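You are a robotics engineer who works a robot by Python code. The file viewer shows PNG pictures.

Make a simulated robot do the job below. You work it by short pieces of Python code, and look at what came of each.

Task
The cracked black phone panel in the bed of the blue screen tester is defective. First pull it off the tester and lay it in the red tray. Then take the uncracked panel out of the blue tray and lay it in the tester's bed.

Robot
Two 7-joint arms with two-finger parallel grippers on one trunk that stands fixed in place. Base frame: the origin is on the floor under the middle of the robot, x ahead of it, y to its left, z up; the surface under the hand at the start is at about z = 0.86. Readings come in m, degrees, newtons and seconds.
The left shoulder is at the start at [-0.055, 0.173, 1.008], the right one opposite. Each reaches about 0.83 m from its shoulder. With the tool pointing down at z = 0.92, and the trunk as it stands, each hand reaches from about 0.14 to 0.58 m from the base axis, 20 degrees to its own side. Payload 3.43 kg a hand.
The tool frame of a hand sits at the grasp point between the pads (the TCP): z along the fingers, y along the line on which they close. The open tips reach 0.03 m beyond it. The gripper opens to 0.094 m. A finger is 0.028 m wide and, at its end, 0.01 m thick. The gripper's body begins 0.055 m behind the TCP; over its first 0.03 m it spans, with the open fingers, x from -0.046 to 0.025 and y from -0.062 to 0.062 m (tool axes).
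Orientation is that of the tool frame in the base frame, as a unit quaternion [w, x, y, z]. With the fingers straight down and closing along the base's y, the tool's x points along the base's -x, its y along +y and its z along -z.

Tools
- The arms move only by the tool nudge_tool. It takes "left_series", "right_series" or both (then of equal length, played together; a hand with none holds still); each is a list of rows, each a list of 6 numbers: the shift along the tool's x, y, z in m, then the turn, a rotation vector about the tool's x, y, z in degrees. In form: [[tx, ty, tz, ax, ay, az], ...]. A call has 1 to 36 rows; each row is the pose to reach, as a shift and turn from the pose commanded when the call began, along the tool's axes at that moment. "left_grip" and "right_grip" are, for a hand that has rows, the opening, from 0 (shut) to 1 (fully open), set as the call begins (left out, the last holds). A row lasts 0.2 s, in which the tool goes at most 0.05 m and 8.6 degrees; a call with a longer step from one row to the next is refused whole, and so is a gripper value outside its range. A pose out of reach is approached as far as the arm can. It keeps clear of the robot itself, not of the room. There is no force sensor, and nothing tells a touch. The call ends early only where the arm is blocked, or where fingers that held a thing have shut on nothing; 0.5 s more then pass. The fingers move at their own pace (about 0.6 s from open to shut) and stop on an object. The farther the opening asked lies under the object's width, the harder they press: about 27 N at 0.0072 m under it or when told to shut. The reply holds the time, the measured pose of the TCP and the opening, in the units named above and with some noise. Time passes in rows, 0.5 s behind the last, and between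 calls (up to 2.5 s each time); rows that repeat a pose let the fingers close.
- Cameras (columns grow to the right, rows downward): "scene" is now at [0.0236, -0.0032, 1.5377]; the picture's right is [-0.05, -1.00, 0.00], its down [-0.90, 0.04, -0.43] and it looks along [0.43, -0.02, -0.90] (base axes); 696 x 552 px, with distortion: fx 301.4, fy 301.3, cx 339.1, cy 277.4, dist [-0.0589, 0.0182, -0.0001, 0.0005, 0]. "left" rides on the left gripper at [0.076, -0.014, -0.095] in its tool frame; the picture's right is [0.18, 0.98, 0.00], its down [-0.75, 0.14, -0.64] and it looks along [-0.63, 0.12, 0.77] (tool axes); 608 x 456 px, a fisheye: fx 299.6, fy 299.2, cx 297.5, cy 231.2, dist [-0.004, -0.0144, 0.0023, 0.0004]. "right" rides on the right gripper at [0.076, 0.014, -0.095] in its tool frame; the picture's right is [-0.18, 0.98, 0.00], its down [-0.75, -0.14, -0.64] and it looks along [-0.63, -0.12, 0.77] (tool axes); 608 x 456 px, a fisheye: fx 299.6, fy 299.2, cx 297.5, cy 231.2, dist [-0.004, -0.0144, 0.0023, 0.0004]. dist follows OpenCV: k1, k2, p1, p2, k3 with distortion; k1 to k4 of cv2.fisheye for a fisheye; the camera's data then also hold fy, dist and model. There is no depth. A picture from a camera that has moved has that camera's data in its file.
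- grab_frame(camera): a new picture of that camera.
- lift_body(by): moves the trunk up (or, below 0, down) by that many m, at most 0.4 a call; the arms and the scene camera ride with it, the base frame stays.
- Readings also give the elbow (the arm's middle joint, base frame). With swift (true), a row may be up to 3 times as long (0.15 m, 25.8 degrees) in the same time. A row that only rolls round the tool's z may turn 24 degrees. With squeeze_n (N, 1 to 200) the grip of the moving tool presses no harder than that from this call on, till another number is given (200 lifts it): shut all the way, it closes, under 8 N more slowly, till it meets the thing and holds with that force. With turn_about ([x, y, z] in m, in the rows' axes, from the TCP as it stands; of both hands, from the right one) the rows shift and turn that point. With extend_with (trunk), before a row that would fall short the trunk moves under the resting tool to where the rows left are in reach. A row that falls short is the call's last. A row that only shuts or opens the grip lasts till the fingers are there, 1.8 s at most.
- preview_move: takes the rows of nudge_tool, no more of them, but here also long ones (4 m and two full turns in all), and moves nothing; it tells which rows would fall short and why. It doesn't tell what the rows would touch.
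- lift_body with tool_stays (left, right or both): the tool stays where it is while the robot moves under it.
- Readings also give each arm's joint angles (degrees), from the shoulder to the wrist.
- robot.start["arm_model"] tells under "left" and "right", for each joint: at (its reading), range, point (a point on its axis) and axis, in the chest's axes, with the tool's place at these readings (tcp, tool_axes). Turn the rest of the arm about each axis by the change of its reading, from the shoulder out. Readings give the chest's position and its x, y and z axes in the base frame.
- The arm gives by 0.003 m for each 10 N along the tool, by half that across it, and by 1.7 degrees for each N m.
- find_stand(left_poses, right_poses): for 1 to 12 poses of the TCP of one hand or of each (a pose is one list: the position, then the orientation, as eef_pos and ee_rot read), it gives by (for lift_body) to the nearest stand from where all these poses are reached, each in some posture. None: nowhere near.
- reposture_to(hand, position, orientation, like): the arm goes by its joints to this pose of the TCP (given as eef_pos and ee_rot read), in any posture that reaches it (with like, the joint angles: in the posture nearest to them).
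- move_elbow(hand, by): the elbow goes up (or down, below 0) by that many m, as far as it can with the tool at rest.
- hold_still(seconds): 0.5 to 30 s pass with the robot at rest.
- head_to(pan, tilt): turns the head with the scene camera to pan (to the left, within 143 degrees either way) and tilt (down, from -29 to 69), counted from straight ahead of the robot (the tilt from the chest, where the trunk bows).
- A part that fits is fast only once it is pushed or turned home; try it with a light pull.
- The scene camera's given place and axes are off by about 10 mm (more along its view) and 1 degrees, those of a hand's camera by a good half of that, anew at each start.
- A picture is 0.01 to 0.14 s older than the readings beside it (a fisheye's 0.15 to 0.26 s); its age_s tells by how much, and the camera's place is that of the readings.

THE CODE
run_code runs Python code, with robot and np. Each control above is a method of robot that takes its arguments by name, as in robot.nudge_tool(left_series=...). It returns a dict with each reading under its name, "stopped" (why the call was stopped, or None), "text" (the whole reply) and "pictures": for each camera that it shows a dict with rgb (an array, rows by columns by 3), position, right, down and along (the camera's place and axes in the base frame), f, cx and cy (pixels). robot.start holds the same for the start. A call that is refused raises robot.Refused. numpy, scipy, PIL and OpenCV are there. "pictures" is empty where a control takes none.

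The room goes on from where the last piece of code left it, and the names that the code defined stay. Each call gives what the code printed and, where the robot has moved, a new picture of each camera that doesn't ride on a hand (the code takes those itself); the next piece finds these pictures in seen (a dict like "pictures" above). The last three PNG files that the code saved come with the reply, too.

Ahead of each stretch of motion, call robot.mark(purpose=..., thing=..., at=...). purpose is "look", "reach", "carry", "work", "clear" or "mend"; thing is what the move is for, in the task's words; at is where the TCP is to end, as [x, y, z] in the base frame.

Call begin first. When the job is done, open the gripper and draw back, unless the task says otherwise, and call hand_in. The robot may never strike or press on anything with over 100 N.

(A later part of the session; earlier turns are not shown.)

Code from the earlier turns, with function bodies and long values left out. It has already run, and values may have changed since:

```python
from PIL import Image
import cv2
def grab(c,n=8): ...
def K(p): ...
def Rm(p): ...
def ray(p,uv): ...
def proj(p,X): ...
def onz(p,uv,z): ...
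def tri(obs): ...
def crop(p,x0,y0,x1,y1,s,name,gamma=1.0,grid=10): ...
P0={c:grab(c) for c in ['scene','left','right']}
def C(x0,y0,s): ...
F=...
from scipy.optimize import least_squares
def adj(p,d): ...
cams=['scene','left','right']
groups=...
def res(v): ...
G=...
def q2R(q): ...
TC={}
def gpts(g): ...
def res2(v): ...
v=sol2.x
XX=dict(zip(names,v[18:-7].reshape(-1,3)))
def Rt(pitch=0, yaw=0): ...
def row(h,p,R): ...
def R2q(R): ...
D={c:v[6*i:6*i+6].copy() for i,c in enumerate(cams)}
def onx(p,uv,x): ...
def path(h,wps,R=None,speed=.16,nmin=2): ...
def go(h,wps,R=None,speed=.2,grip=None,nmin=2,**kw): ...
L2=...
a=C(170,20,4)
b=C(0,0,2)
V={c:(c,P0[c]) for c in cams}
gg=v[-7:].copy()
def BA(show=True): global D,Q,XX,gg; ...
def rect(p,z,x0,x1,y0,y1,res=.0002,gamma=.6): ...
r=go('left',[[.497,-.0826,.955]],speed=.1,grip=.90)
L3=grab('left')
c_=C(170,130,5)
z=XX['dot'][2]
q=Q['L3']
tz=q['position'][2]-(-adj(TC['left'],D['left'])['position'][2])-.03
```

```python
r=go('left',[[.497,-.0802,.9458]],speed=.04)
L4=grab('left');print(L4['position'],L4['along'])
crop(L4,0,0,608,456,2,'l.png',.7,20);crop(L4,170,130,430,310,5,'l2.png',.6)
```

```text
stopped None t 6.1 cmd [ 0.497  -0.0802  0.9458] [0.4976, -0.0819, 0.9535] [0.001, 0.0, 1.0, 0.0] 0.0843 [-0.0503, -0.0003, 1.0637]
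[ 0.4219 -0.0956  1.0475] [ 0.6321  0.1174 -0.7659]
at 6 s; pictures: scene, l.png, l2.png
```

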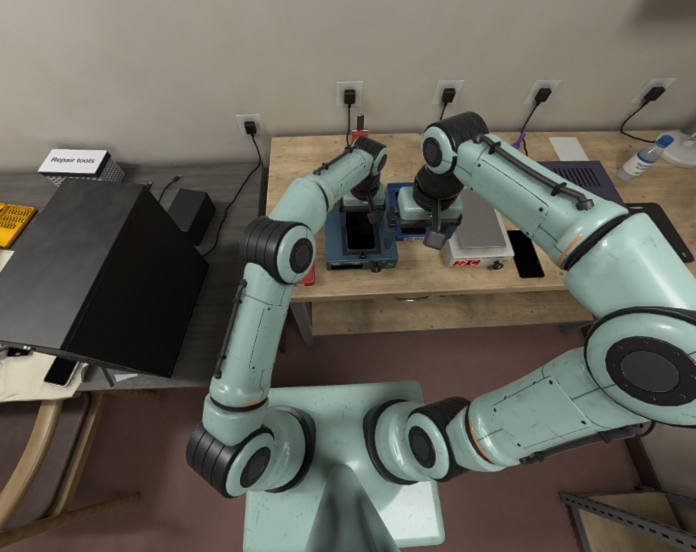

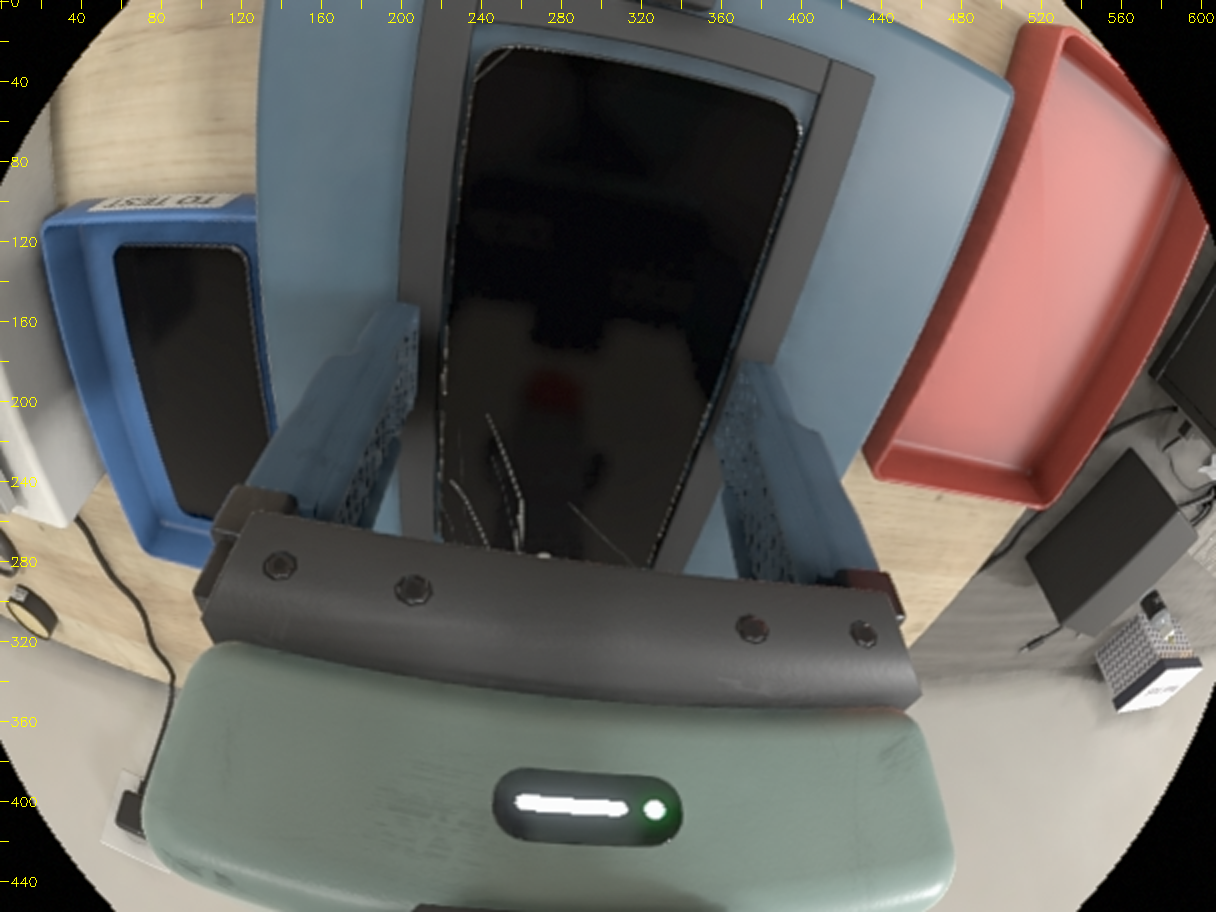

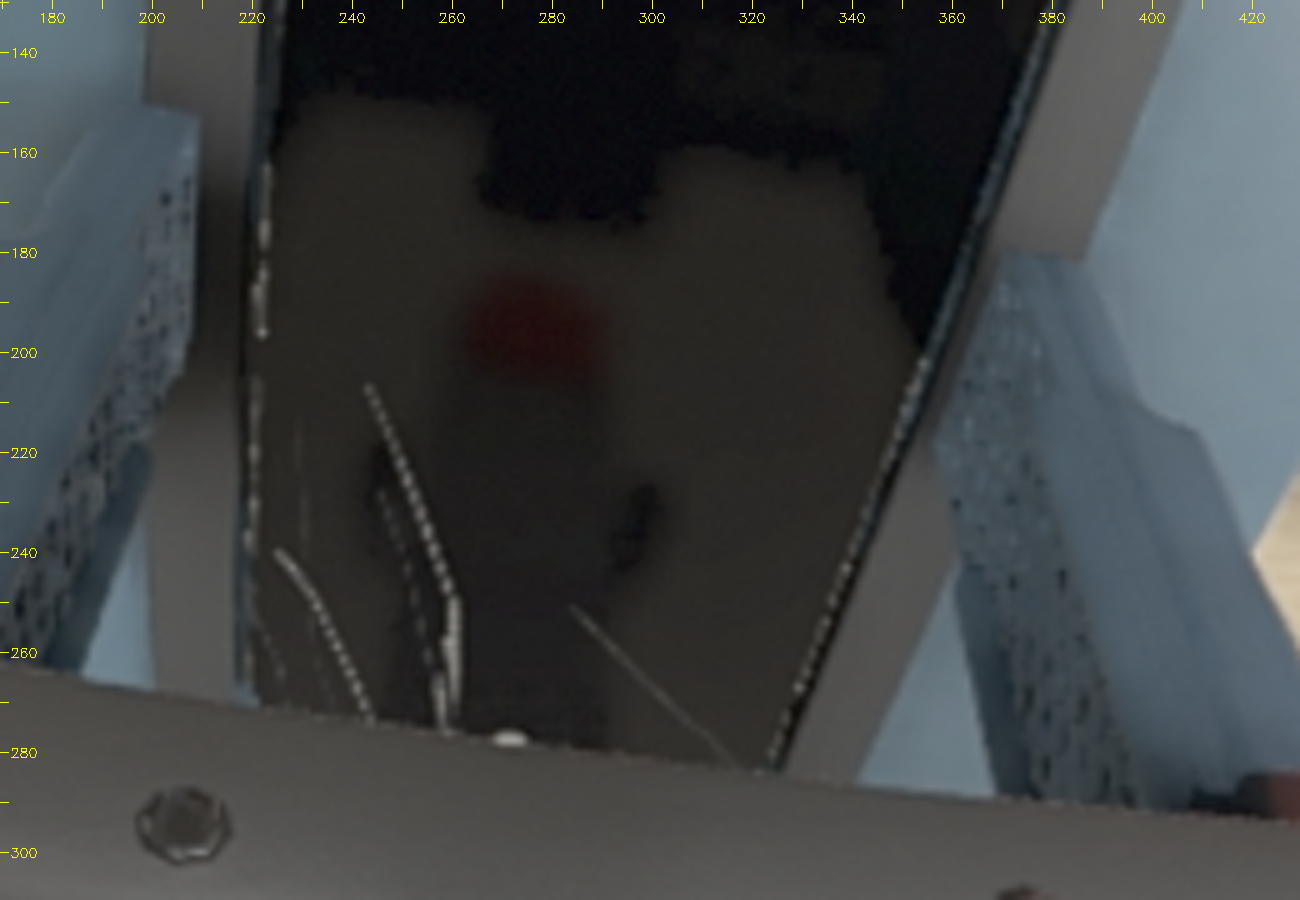

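```python
robot.mark(purpose='reach',thing='cracked black phone panel',at=[.498,-.0805,.953])
r=go('left',[[.497,-.0812,.9519]],speed=.05,nmin=1)
L5=grab('left',4);print(L5['position'])
r=robot.nudge_tool(left_series=[[0]*6],left_grip=0,squeeze_n=25);print(r['text'])
L6=grab('left');print(L6['position'],L6['along'])
crop(L5,170,130,430,310,5,'l1.png',.6);crop(L6,0,0,608,456,2,'l.png',.7,20);crop(L6,170,130,430,310,5,'l2.png',.6)
```

```text
stopped None t 6.6 cmd [ 0.497  -0.0812  0.9519] [0.4976, -0.0816, 0.9535] [0.0, 0.0, 1.0, 0.0] 0.085 [-0.0501, -0.0004, 1.0635]
[ 0.4221 -0.0953  1.0476]
t: 7.6
left_eef_pos: [0.499, -0.0802, 0.952]
left_ee_rot: [0.001, 0.0, 1.0, 0.0]
left_grip_width: 0.073
left_joint angles: [-29.0, 60.4, 0.1, 54.0, -20.5, 73.0, 35.8]
left_elbow: [0.2525, 0.0827, 1.2148]
right_eef_pos: [0.3259, -0.1597, 1.1289]
right_ee_rot: [0.0, 0.0, 1.0, -0.001]
right_grip_width: 0.0942
right_joint angles: [-12.5, 2.5, 6.9, 103.3, -21.0, 78.0, 23.8]
right_elbow: [0.0456, -0.2702, 1.3643]
left joints allow a turn about the tool's z of: [220.0, -160.0]
trunk travel left (down, up): [-0.335, 0.001]
chest position: [-0.05, -0.0002, 1.0636]
chest axes: [[0.9976, 0.0, -0.0688], [0.0, 1.0, 0.0], [0.0688, 0.0, 0.9976]]
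head pan, tilt: [-2.7, 64.5]
[ 0.424  -0.0941  1.0475] [ 0.6326  0.117  -0.7655]
at 8 s; pictures: scene, l1.png, l.png, l2.png
```

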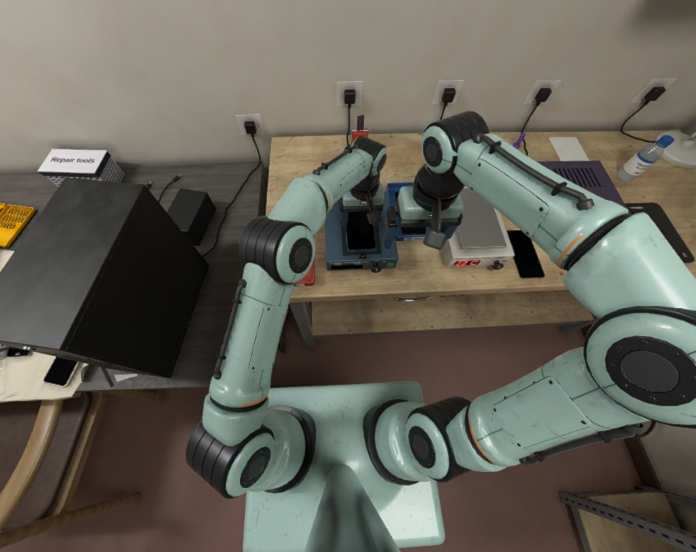

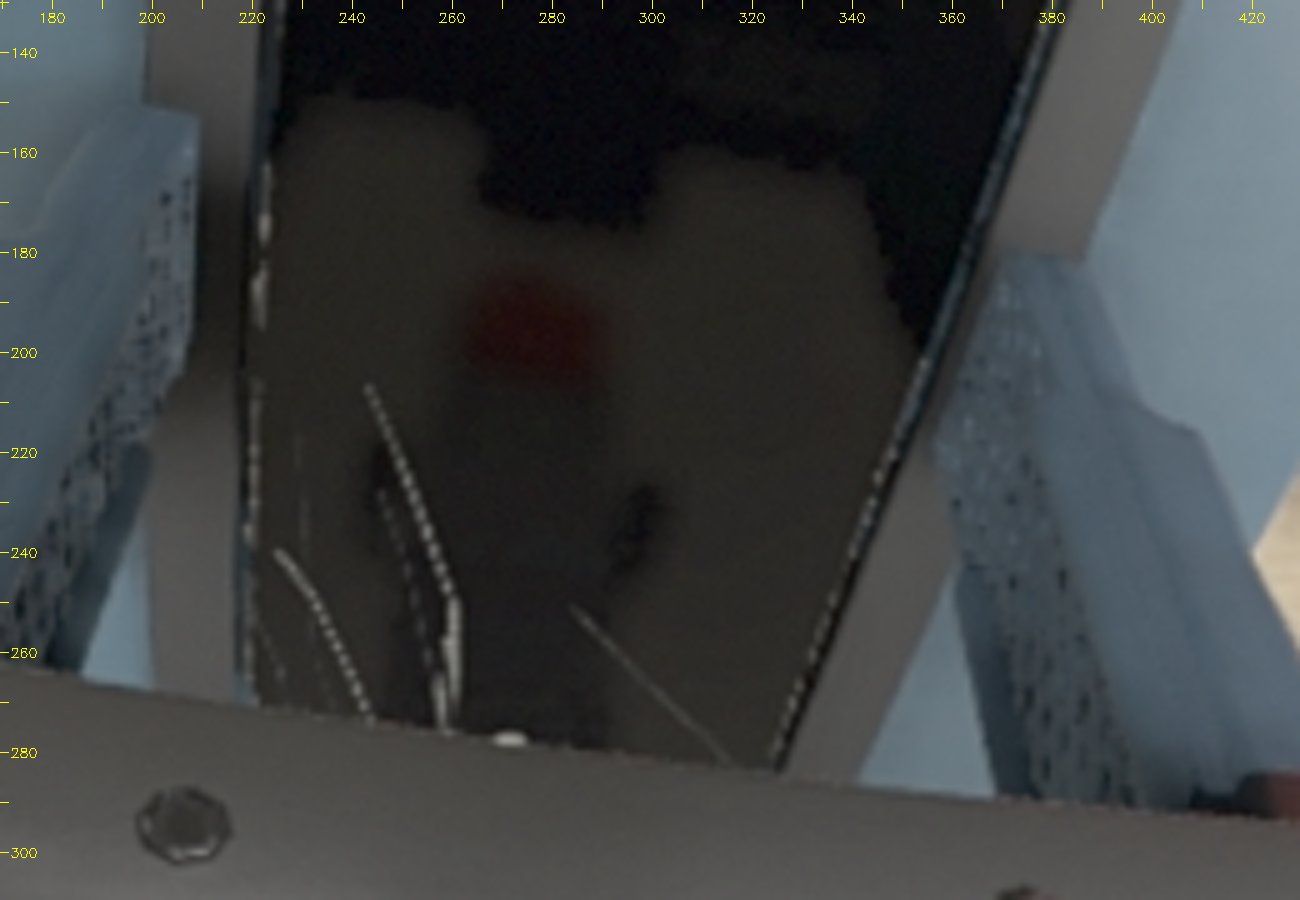

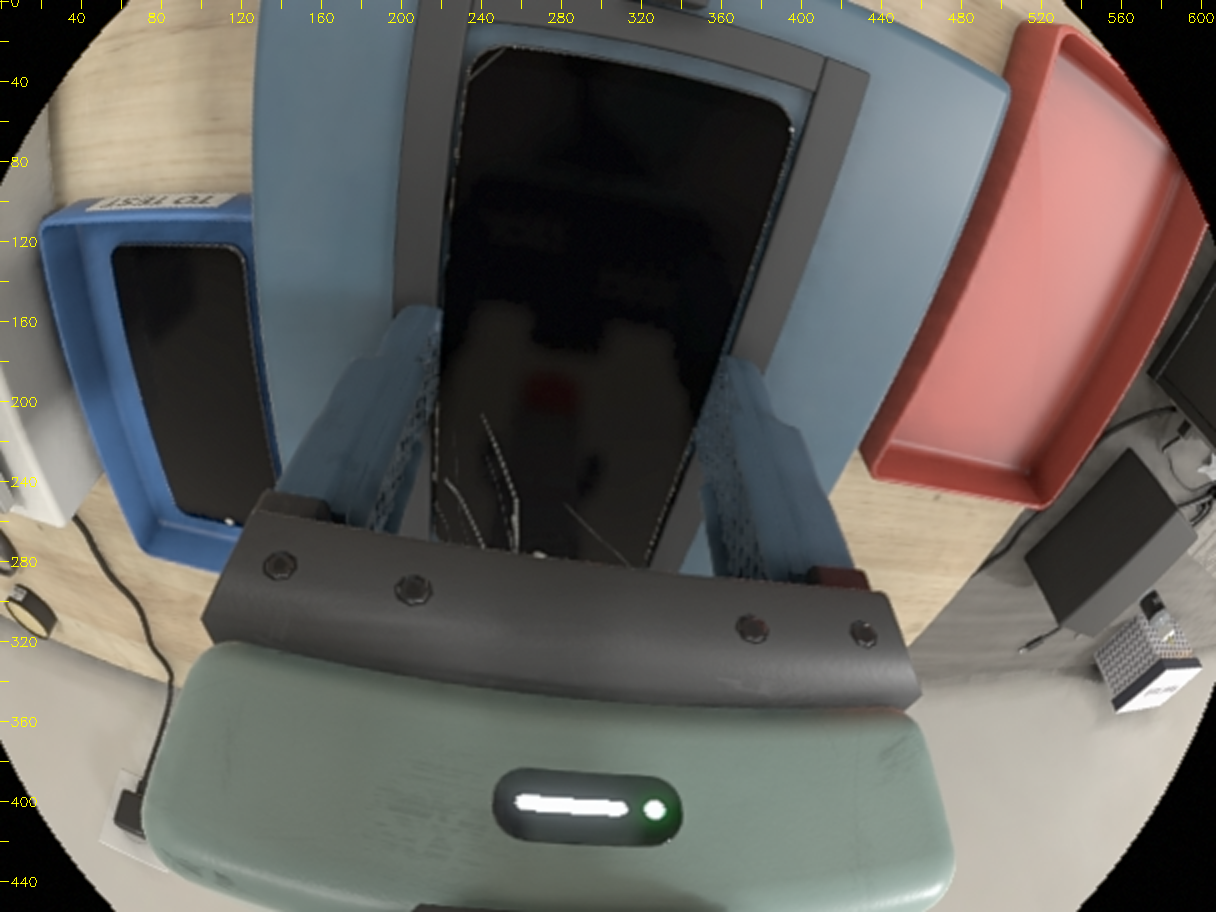

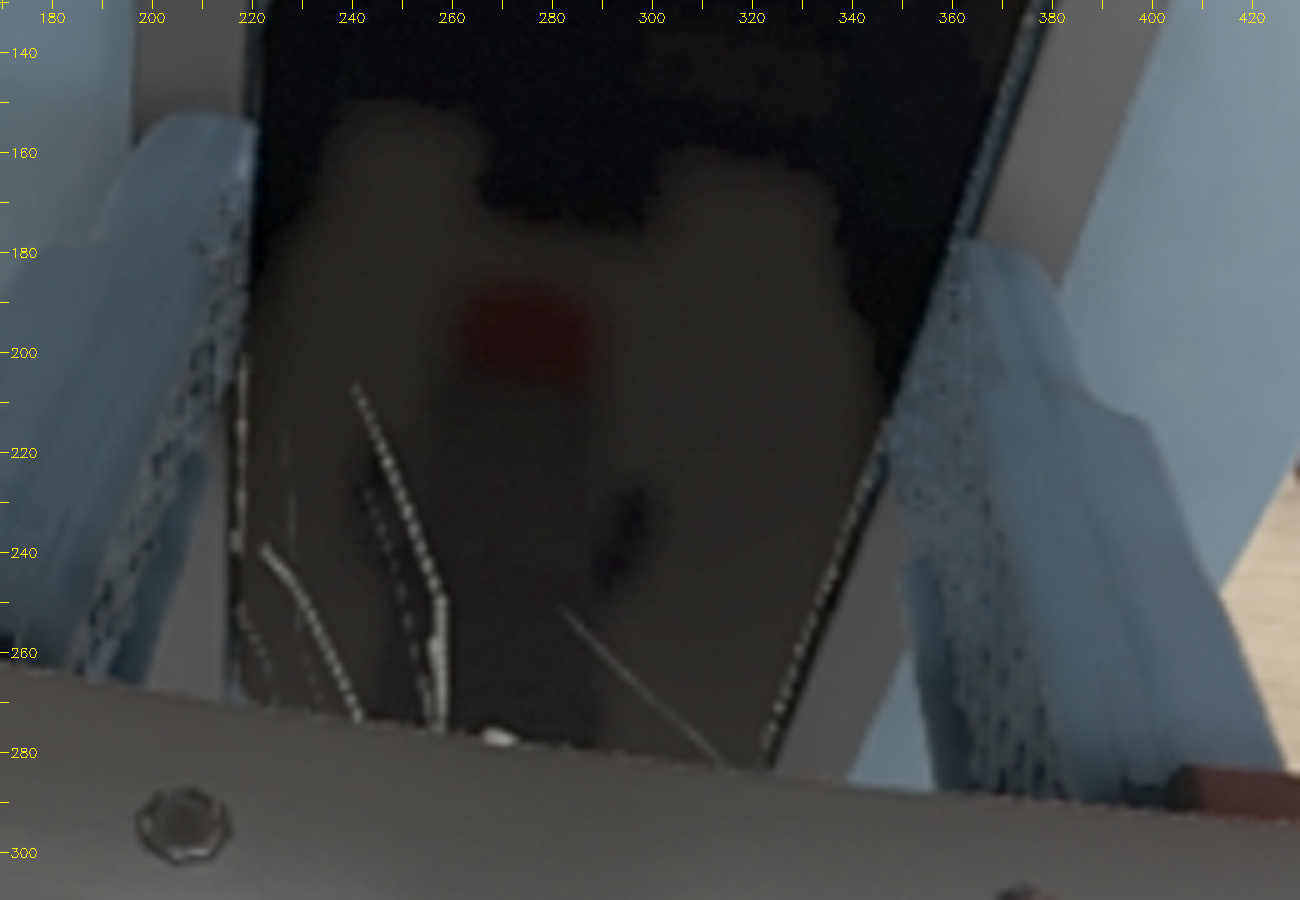

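```python
robot.mark(purpose='work',thing='cracked black phone panel',at=[.498,-.0805,.99])
r=go('left',[[.497,-.0812,.989]],speed=.05)
L7=grab('left');print(L7['position'],L7['along'])
S7=grab('scene',4)
crop(L7,0,0,608,456,2,'l.png',.7,20);crop(S7,300,160,440,285,8,'s.png',.6)
```

```text
stopped None t 9.4 cmd [ 0.497  -0.0812  0.989 ] [0.4986, -0.0799, 0.9903] [0.001, 0.0, 1.0, 0.001] 0.073 [-0.0499, -0.0002, 1.0636]
[ 0.4222 -0.0956  1.0852] [ 0.6328  0.1196 -0.765 ]
at 9 s; pictures: scene, l.png, s.png
```

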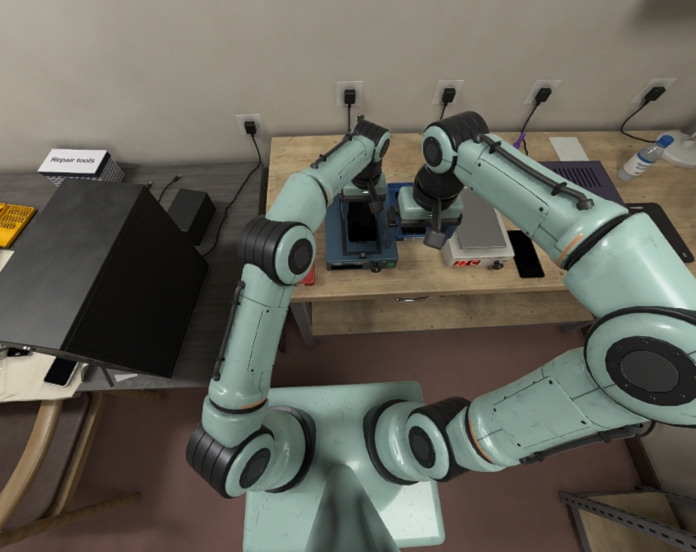

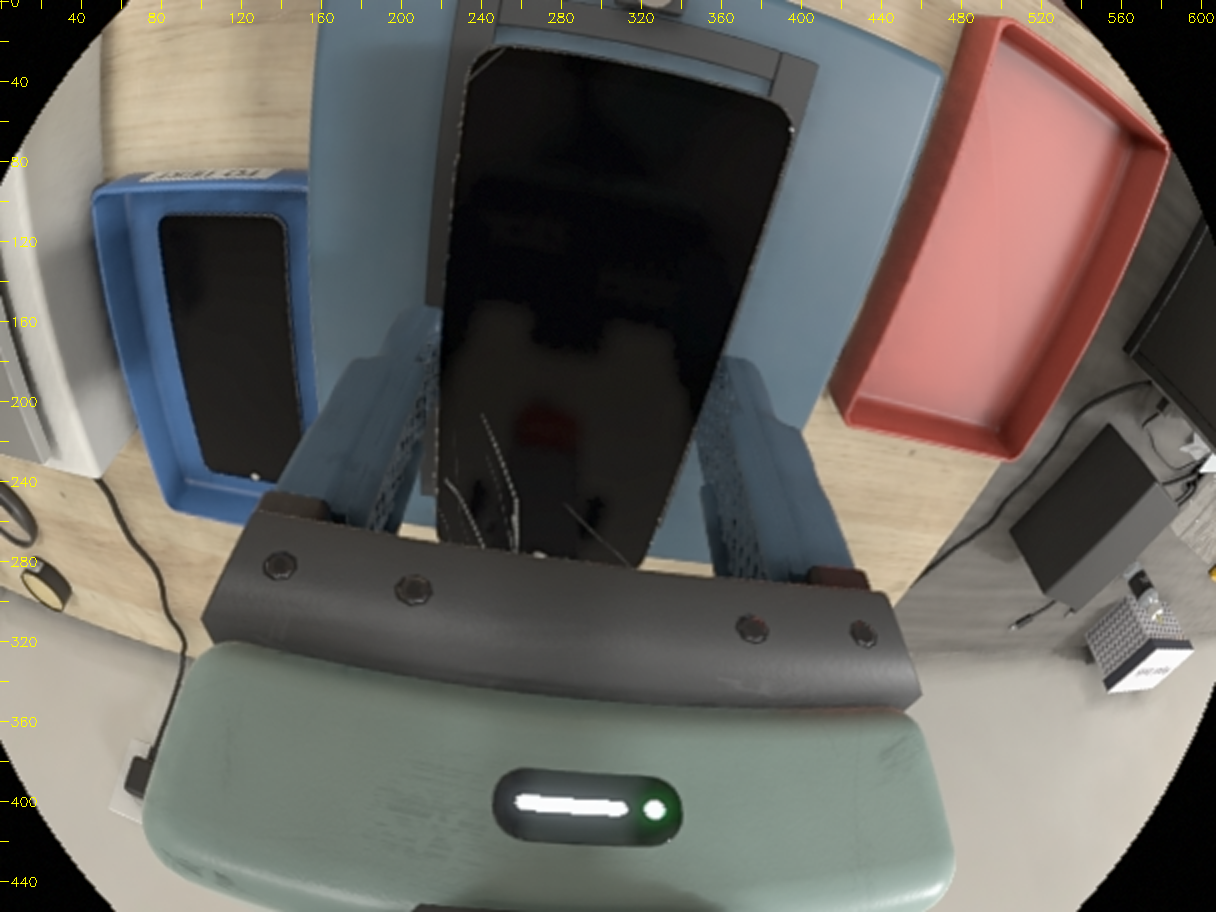

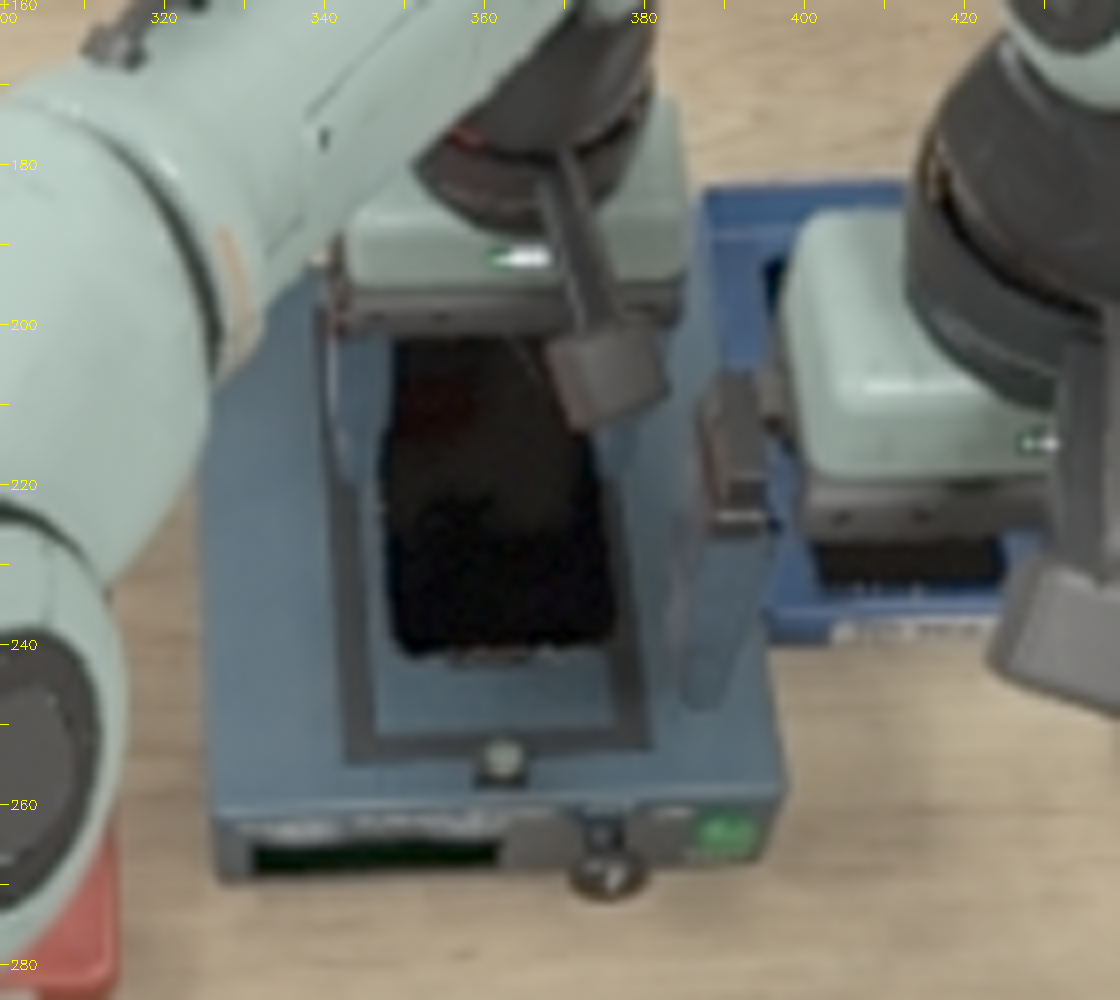

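```python
V['L7']=('left',L7);V['L6']=('left',L6)
for k,uv in dict(bedNL=b(818,65),inNL=b(775,80),inNR=b(501,25),topNL=b(942,74),btNR=b(94,195),gdot=b(255,477),rFL=b(1015,458),rFR=b(847,423),rNR=b(1003,24),rNL=b(1167,145),btFR=b(168,508)).items(): F[k]['L7']=uv
for k,uv in dict(bedNL=b(870,73),inNL=b(815,91),inNR=b(467,22),gdot=b(229,521),btNR=b(42,229),btFR=b(142,552),rFL=b(1046,507),rFR=b(873,475),rNR=b(1063,31),crack=c_(354,383),c2=c_(263,547),c3=c_(561,607)).items(): F[k]['L6']=uv
extra=[lambda X,g:(X['bedNL'][2]+g[6]-.9528)/.0003]
def BA(show=True):
    global XX,D,Q,gg
    names=list(F);vs=list(V)
    X0=[]
    for k in names:
        if k in XX: X0.append(XX[k])
        else:
            w,uv=list(F[k].items())[0];X0.append(onz(V[w][1],uv,.9))
    nv=len(vs)
    def un(x):
        Dd={c:x[6*i:6*i+6] for i,c in enumerate(cams)};g=x[18:25];E=dict(zip(vs,x[25:25+6*nv].reshape(-1,6)));X=dict(zip(names,x[25+6*nv:].reshape(-1,3)))
        return Dd,g,E,X,{w:adj(V[w][1],Dd[V[w][0]]+E[w]) for w in vs}
    def rob(e): return np.sign(e)*np.sqrt(2*2.25*(np.sqrt(1+e*e/2.25)-1)+1e-30)
    def f(x):
        Dd,g,E,X,Qq=un(x);o=[]
        for w in vs:
            ks=[k for k in names if w in F[k]]
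            e=((proj(Qq[w],[X[k] for k in ks])-np.array([F[k][w] for k in ks]))/np.array([[.4 if k[:2] in('be','in','do','gd','cr','c2','c3','co') else 1.] for k in ks])).ravel()
            o+=list(e/(1+e*e/4)**.25)
            o+=list(E[w][:3]/.0006)+list(E[w][3:]/np.radians(.08))
        for c in cams:
            ff=1 if c=='scene' else .6
            o+=list(Dd[c][:3]/(np.array([.006,.006,.012])*ff))+list(Dd[c][3:]/(np.radians(.7)*ff))
        for gr in groups:
            z=np.array([X[k][2] for k in gr]);o+=list((z-z.mean())/.0002)
        for c in ['left','right']:
            e=proj(adj(TC[c],Dd[c]),gpts(g))-np.array(G[c]);e[:4]/=.4;e[4:]/=1.5;o+=list(e.ravel())
        o+=[(g[6]-.03)/.001,(g[4]+g[5])/.001]+[fn(X,g) for fn in extra]
        return np.array(o)
    x0=np.r_[np.concatenate([D[c] for c in cams]),gg,np.zeros(6*nv),np.ravel(X0)]
    so=least_squares(f,x0,x_scale=.01)
    D,gg,E,XX,Q=un(so.x);cov=np.linalg.pinv(so.jac.T@so.jac);sd=np.sqrt(np.diag(cov))[25+6*nv:].reshape(-1,3)
    print(so.cost,gg.round(4))
    for c in cams: print(c,D[c][:3].round(4),np.degrees(D[c][3:]).round(2))
    print({w:(E[w][:3]*1000).round(1).tolist() for w in vs})
    if show:
        for k,s_ in zip(names,sd): print(k,XX[k].round(4),s_[2].round(4),max(np.abs(proj(Q[w],XX[k])[0]-uv).max() for w,uv in F[k].items()).round(1))
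BA()
crop(L7,400,0,600,240,4,'l.png',1.2);crop(L7,30,70,180,275,5,'l2.png',.7)
```

```text
59.95897830296297 [ 0.0239 -0.0622  0.0221  0.0404  0.014  -0.0141  0.0305]
scene [-0.001   0.0022 -0.0111] [ 0.03  0.13 -0.06]
left [ 0.0047  0.0004 -0.0137] [-0.34  0.12 -0.21]
right [0.0024 0.0043 0.0012] [-0.28  0.17  0.5 ]
{'scene': [-0.0, 0.0, -0.0], 'left': [-0.6, 0.8, 0.1], 'right': [-0.1, 0.5, 0.3], 'L2': [1.7, -0.6, -0.2], 'L3': [-0.7, 0.2, -0.1], 'L7': [-0.3, 0.6, -0.0], 'L6': [0.3, -0.5, -1.1]}
pin [ 0.3953 -0.0812  0.9343] 0.0024 0.2
bedNL [ 0.4023 -0.0305  0.922 ] 0.001 1.1
bedNR [ 0.4023 -0.1314  0.9219] 0.001 0.8
topNL [0.3882 0.0115 0.9171] 0.0014 2.0
topNR [ 0.3886 -0.1727  0.9171] 0.0015 0.7
knob [ 0.3648 -0.117   0.9032] 0.0027 0.5
dot [ 0.5719 -0.081   0.9239] 0.0017 0.4
crack [ 0.5143 -0.1048  0.924 ] 0.0017 0.5
gNR [ 0.4977 -0.2811  0.8664] 0.0034 0.7
gNL [ 0.4986 -0.2091  0.8664] 0.0034 0.4
btNR [ 0.4777 -0.3044  0.8867] 0.0024 2.0
btNL [ 0.4773 -0.184   0.8866] 0.0024 0.3
tabC [0.3167 0.1932 0.8553] 0.0042 0.3
rNL [0.3473 0.1665 0.8862] 0.0014 1.1
rNR [0.3501 0.0493 0.8861] 0.0014 1.4
rFL [0.5426 0.1686 0.8862] 0.0014 1.1
rFLb [0.5384 0.1653 0.8659] 0.0047 0.2
labL [0.3459 0.1443 0.8775] 0.0027 0.7
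labR [0.3462 0.0731 0.8775] 0.0027 0.6
bedFL [ 0.5895 -0.0295  0.922 ] 0.001 0.2
bedFR [ 0.5886 -0.1313  0.922 ] 0.001 0.2
topFL [0.6131 0.0129 0.9171] 0.0015 0.3
rFR [0.5429 0.0502 0.8862] 0.0014 1.5
rFRb [0.5368 0.0502 0.8659] 0.0047 0.0
gdot [ 0.653  -0.2482  0.8664] 0.0034 0.4
gFR [ 0.6562 -0.2846  0.8664] 0.0034 0.0
btFR [ 0.6733 -0.3085  0.8866] 0.0024 0.3
btFL [ 0.6723 -0.1846  0.8866] 0.0024 0.0
gFL [ 0.6541 -0.2101  0.8664] 0.0034 0.0
pNL [ 0.4159 -0.0442  0.9239] 0.0017 0.4
pNR [ 0.4167 -0.1168  0.924 ] 0.0017 0.7
pFL [ 0.5753 -0.0455  0.9239] 0.0017 0.0
pFR [ 0.5747 -0.1176  0.9239] 0.0017 0.2
inNL [ 0.4116 -0.0422  0.922 ] 0.001 0.5
inFL [ 0.5793 -0.0421  0.922 ] 0.001 0.0
inFR [ 0.5789 -0.1197  0.922 ] 0.001 0.0
inNR [ 0.412  -0.1194  0.922 ] 0.001 0.7
c2 [ 0.5413 -0.1145  0.924 ] 0.0017 0.3
c3 [ 0.5444 -0.0764  0.9239] 0.0017 0.7
at 9 s; pictures: l.png, l2.png
```

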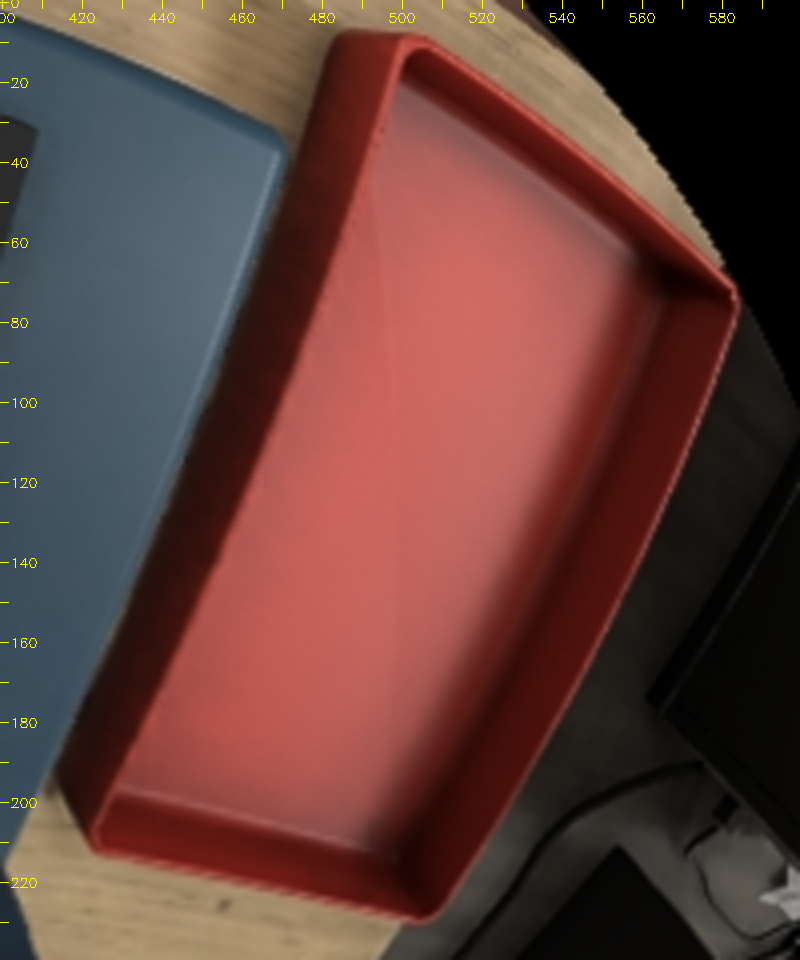

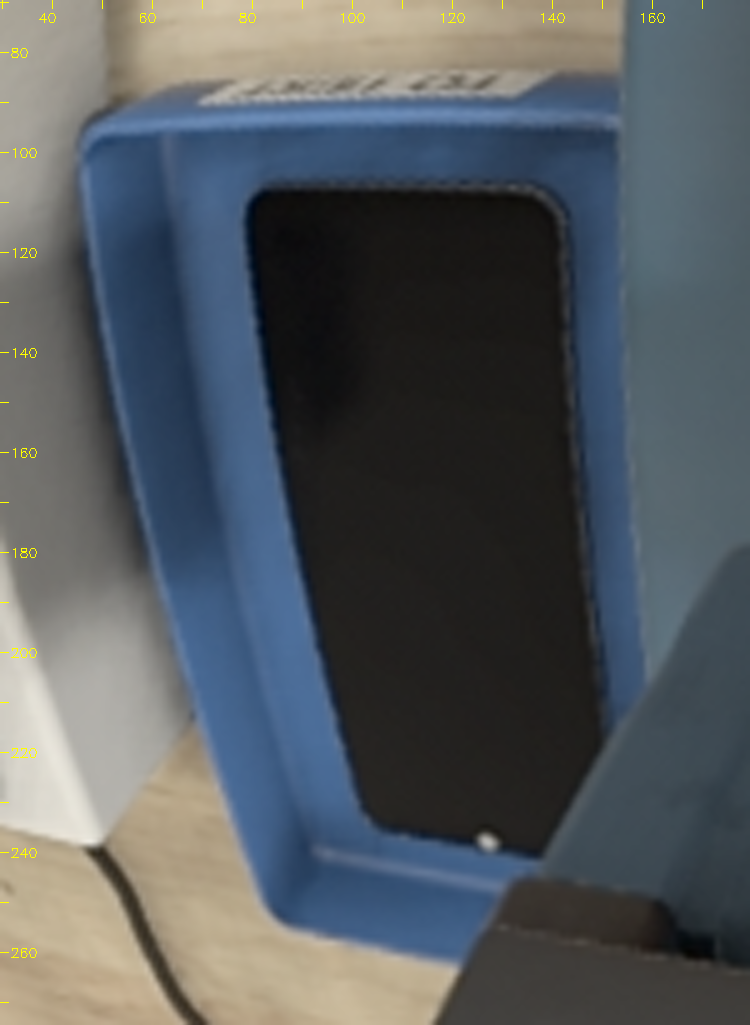

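```python
robot.mark(purpose='carry',thing='cracked black phone panel',at=[.448,.109,.895])
r=go('left',[[.472,.02,.989],[.451,.095,.972],[.447,.108,.922]],speed=.16)
L8=grab('left');print(L8['position'],L8['along'])
S8=grab('scene',8);R8=grab('right',8)
crop(L8,0,0,608,456,2,'l.png',.8,20);crop(S8,250,170,410,310,8,'s.png',.6);crop(R8,205,100,560,290,4,'r.png',.6)
```

```text
stopped None t 12.2 cmd [0.447 0.108 0.922] [0.4485, 0.1106, 0.9221] [0.001, 0.0, 1.0, 0.001] 0.073 [-0.0499, -0.0002, 1.0636]
[0.3724 0.0953 1.017 ] [ 0.6328  0.1201 -0.7649]
at 12 s; pictures: scene, l.png, s.png, r.png
```

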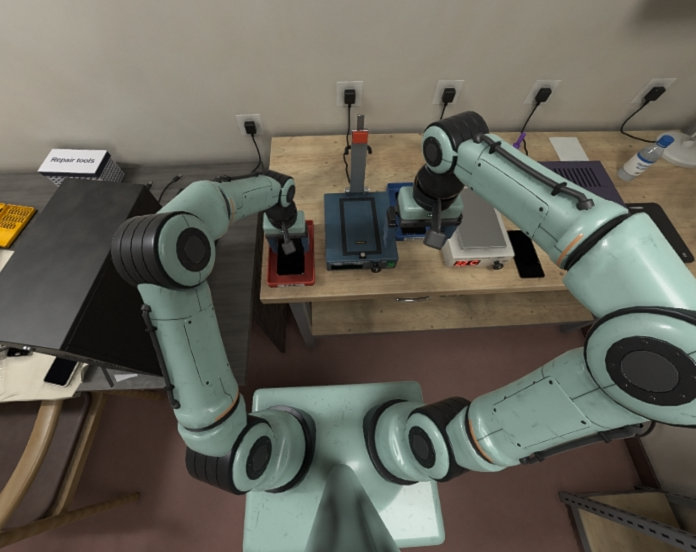

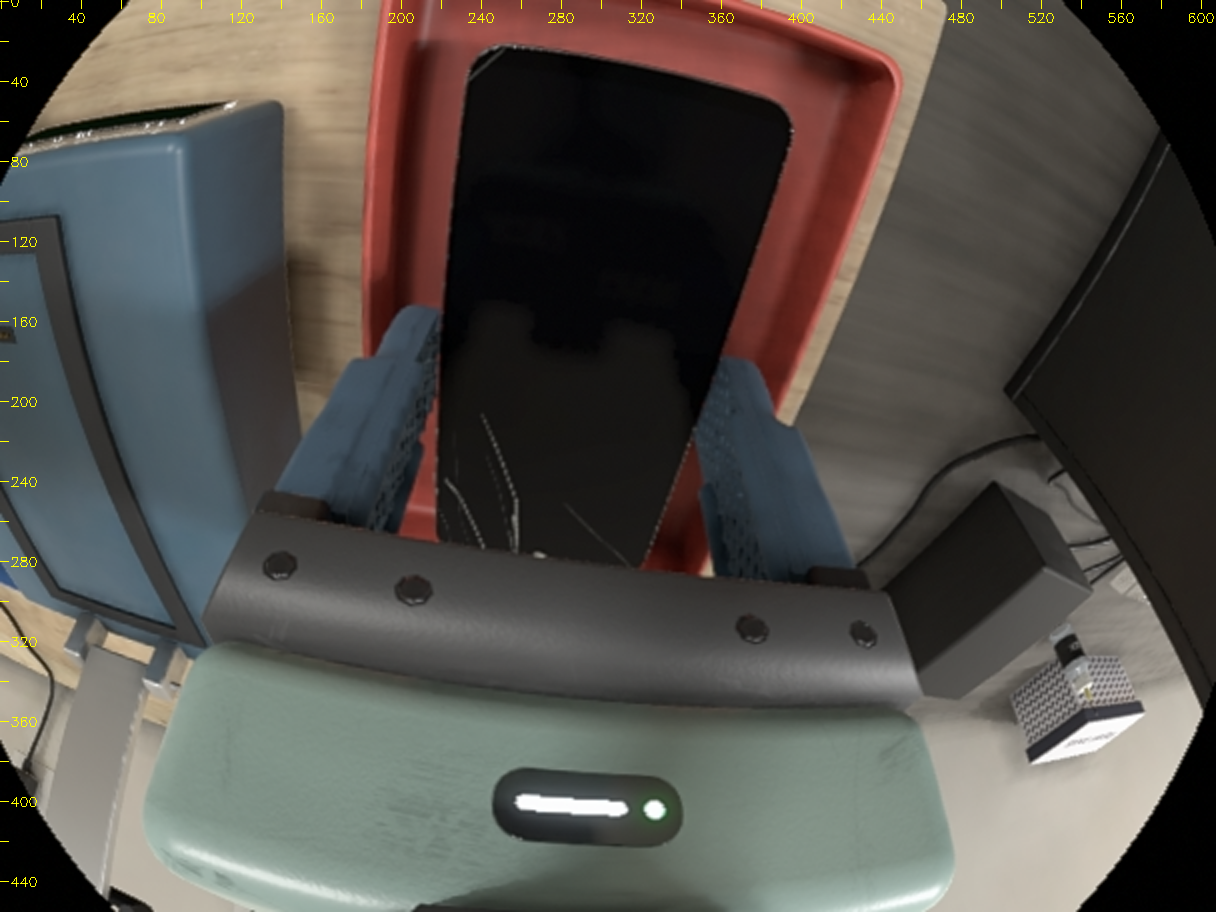

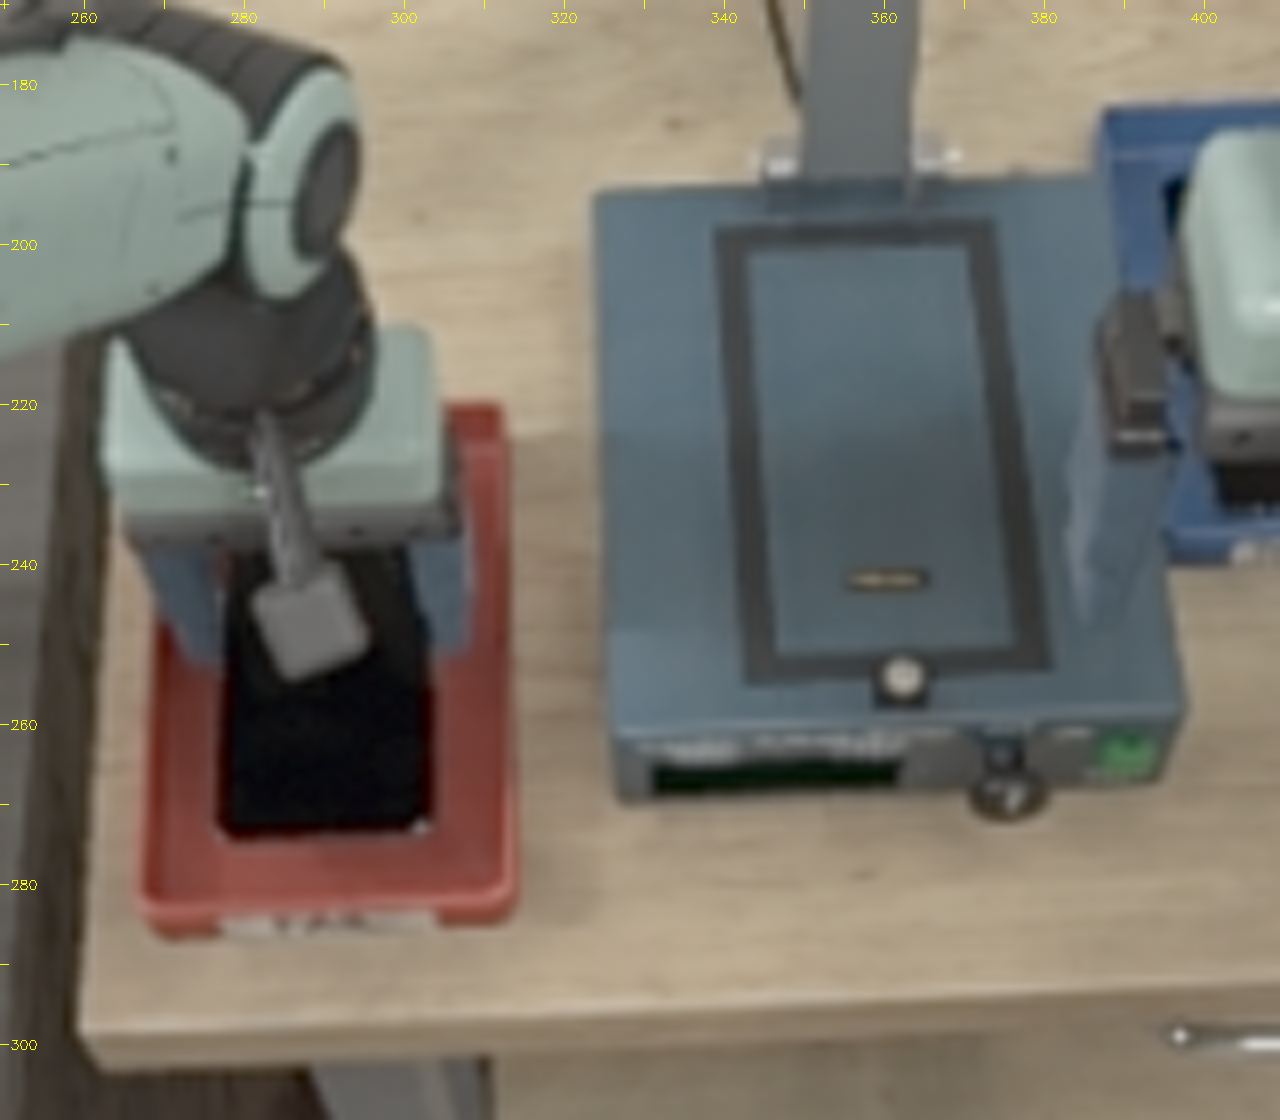

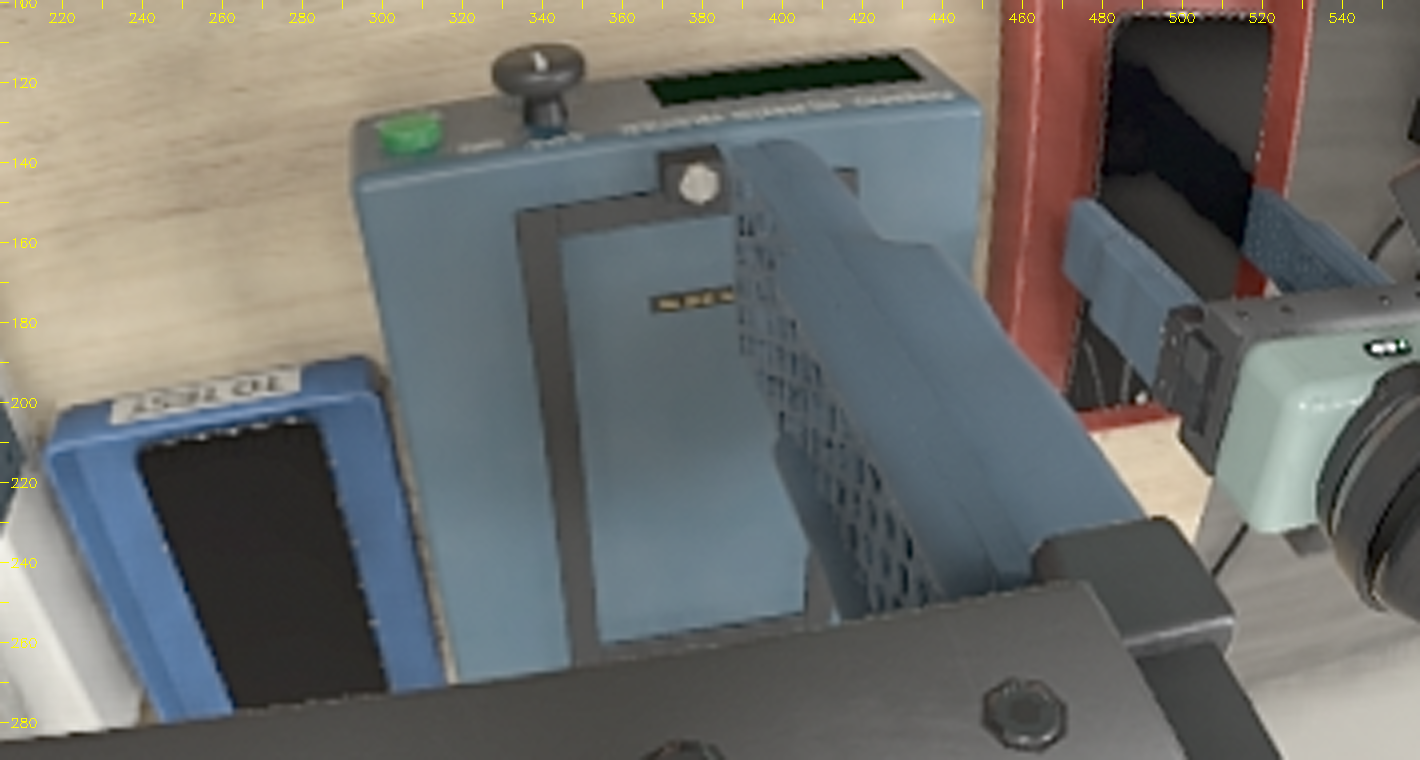

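```python
V['L8']=('left',L8)
for k,uv in dict(bedNL=b(59,215),inNL=b(36,253),topNL=b(180,145),rNL=b(895,62),tabC=b(945,2),inFL=b(178,628),inFR=b(58,591)).items(): F[k]['L8']=uv
e_=C(205,100,4);F['inNR']['right']=e_(559,236);F['inFR']['right']=e_(599,643);F['inFL']['right']=e_(805,611)
BA()
def sweep(pa,pb,box,zs,res=.0007):
    out=[]
    for z in zs:
        I=[]
        for p in(pa,pb):
            xs=np.arange(box[0],box[1],res);ys=np.arange(box[2],box[3],res);Y,X=np.meshgrid(ys,xs)
            uv=proj(p,np.c_[X.ravel(),Y.ravel(),np.full(X.size,z)]).astype(np.float32).reshape(*X.shape,2)
            im=np.log(cv2.remap(p['rgb'].mean(2).astype(np.float32),uv[...,0],uv[...,1],cv2.INTER_CUBIC).clip(1,255))
            im=cv2.GaussianBlur(im,(0,0),1.3)-cv2.GaussianBlur(im,(0,0),6);I.append((im-im.mean())/im.std())
        out.append((I[0]*I[1]).mean())
    i=np.argmax(out);return round(zs[i],4),round(out[i],2)
zs=np.arange(.845,.875,.0005)
for wa,wb,box in [('left','L8',[.325,.375,-.03,.035]),('right','L8',[.325,.375,-.03,.035]),('left','L7',[.585,.64,.05,.16]),('left','L6',[.585,.64,.08,.16]),('right','L7',[.38,.46,-.29,-.22]),('left','right',[.322,.345,-.2,.03])]:
    print(wa,wb,sweep(Q[wa],Q[wb],box,zs))
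crop(L8,330,0,490,130,8,'l.png',.9)
Image.fromarray(np.hstack([rect(Q['L8'],z,.33,.56,.03,.19,.0003,.9) for z in [.886,.862]])).save('rect.png')
```

```text
82.66522234242457 [ 0.0243 -0.0636  0.0221  0.0404  0.0142 -0.0141  0.0306]
scene [-0.0017  0.0031 -0.0137] [ 0.01  0.17 -0.09]
left [ 0.0047  0.0013 -0.015 ] [-0.07  0.17 -0.22]
right [ 0.0023  0.005  -0.0001] [-0.13  0.2   0.46]
{'scene': [-0.0, 0.0, -0.0], 'left': [-0.2, 0.7, 0.2], 'right': [-0.2, 0.4, 0.1], 'L2': [1.8, -0.7, 0.0], 'L3': [-0.6, -0.1, 0.1], 'L7': [-0.2, 0.6, 0.2], 'L6': [0.4, -0.8, -0.9], 'L8': [-0.9, 1.3, -1.1]}
pin [ 0.3944 -0.081   0.9346] 0.0024 0.2
bedNL [ 0.4011 -0.0298  0.9217] 0.001 1.5
bedNR [ 0.4013 -0.1316  0.9217] 0.001 0.6
topNL [0.387  0.0121 0.9176] 0.0011 2.1
topNR [ 0.3875 -0.1727  0.9176] 0.0012 0.8
knob [ 0.3636 -0.1169  0.9035] 0.0027 0.4
dot [ 0.5708 -0.0808  0.9245] 0.0016 0.4
crack [ 0.5134 -0.1047  0.9246] 0.0016 0.4
gNR [ 0.4977 -0.282   0.8651] 0.0034 0.9
gNL [ 0.4987 -0.2094  0.8651] 0.0034 0.5
btNR [ 0.4768 -0.3048  0.8872] 0.0024 1.9
btNL [ 0.4762 -0.184   0.8872] 0.0024 0.4
tabC [0.3145 0.1929 0.8566] 0.0025 0.6
rNL [0.3455 0.1673 0.8869] 0.0013 1.2
rNR [0.3486 0.0499 0.8868] 0.0013 1.4
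rFL [0.5412 0.1688 0.8868] 0.0013 1.0
rFLb [0.537 0.166 0.866] 0.0047 0.0
labL [0.3443 0.1449 0.878 ] 0.0027 0.7
labR [0.3447 0.0736 0.878 ] 0.0027 0.6
bedFL [ 0.5891 -0.0291  0.9218] 0.001 0.2
bedFR [ 0.5883 -0.1313  0.9218] 0.001 0.2
topFL [0.6118 0.013  0.9176] 0.0012 0.2
rFR [0.5415 0.0503 0.8869] 0.0013 1.1
rFRb [0.5352 0.0509 0.866 ] 0.0047 0.0
gdot [ 0.6534 -0.249   0.8651] 0.0034 0.3
gFR [ 0.6559 -0.2849  0.8651] 0.0034 0.0
btFR [ 0.6715 -0.3076  0.8872] 0.0024 0.5
btFL [ 0.6713 -0.1846  0.8872] 0.0024 0.0
gFL [ 0.6548 -0.2107  0.8651] 0.0034 0.0
pNL [ 0.4146 -0.0437  0.9245] 0.0016 0.4
pNR [ 0.4156 -0.1166  0.9246] 0.0016 0.5
pFL [ 0.5741 -0.0451  0.9245] 0.0016 0.0
pFR [ 0.5736 -0.1174  0.9245] 0.0016 0.2
inNL [ 0.4107 -0.0417  0.9218] 0.001 0.5
inFL [ 0.5784 -0.0418  0.9217] 0.001 1.0
inFR [ 0.5786 -0.1199  0.9218] 0.001 0.6
inNR [ 0.411  -0.1196  0.9217] 0.001 0.8
c2 [ 0.5404 -0.1143  0.9246] 0.0016 0.3
c3 [ 0.5434 -0.0762  0.9245] 0.0016 0.7
left L8 (np.float64(0.874), np.float32(0.06))
right L8 (np.float64(0.875), np.float32(0.1))
left L7 (np.float64(0.8555), np.float32(0.14))
left L6 (np.float64(0.845), np.float32(0.19))
right L7 (np.float64(0.8625), np.float32(0.13))
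left right (np.float64(0.8595), np.float32(0.89))
at 12 s; pictures: l.png, rect.png
```

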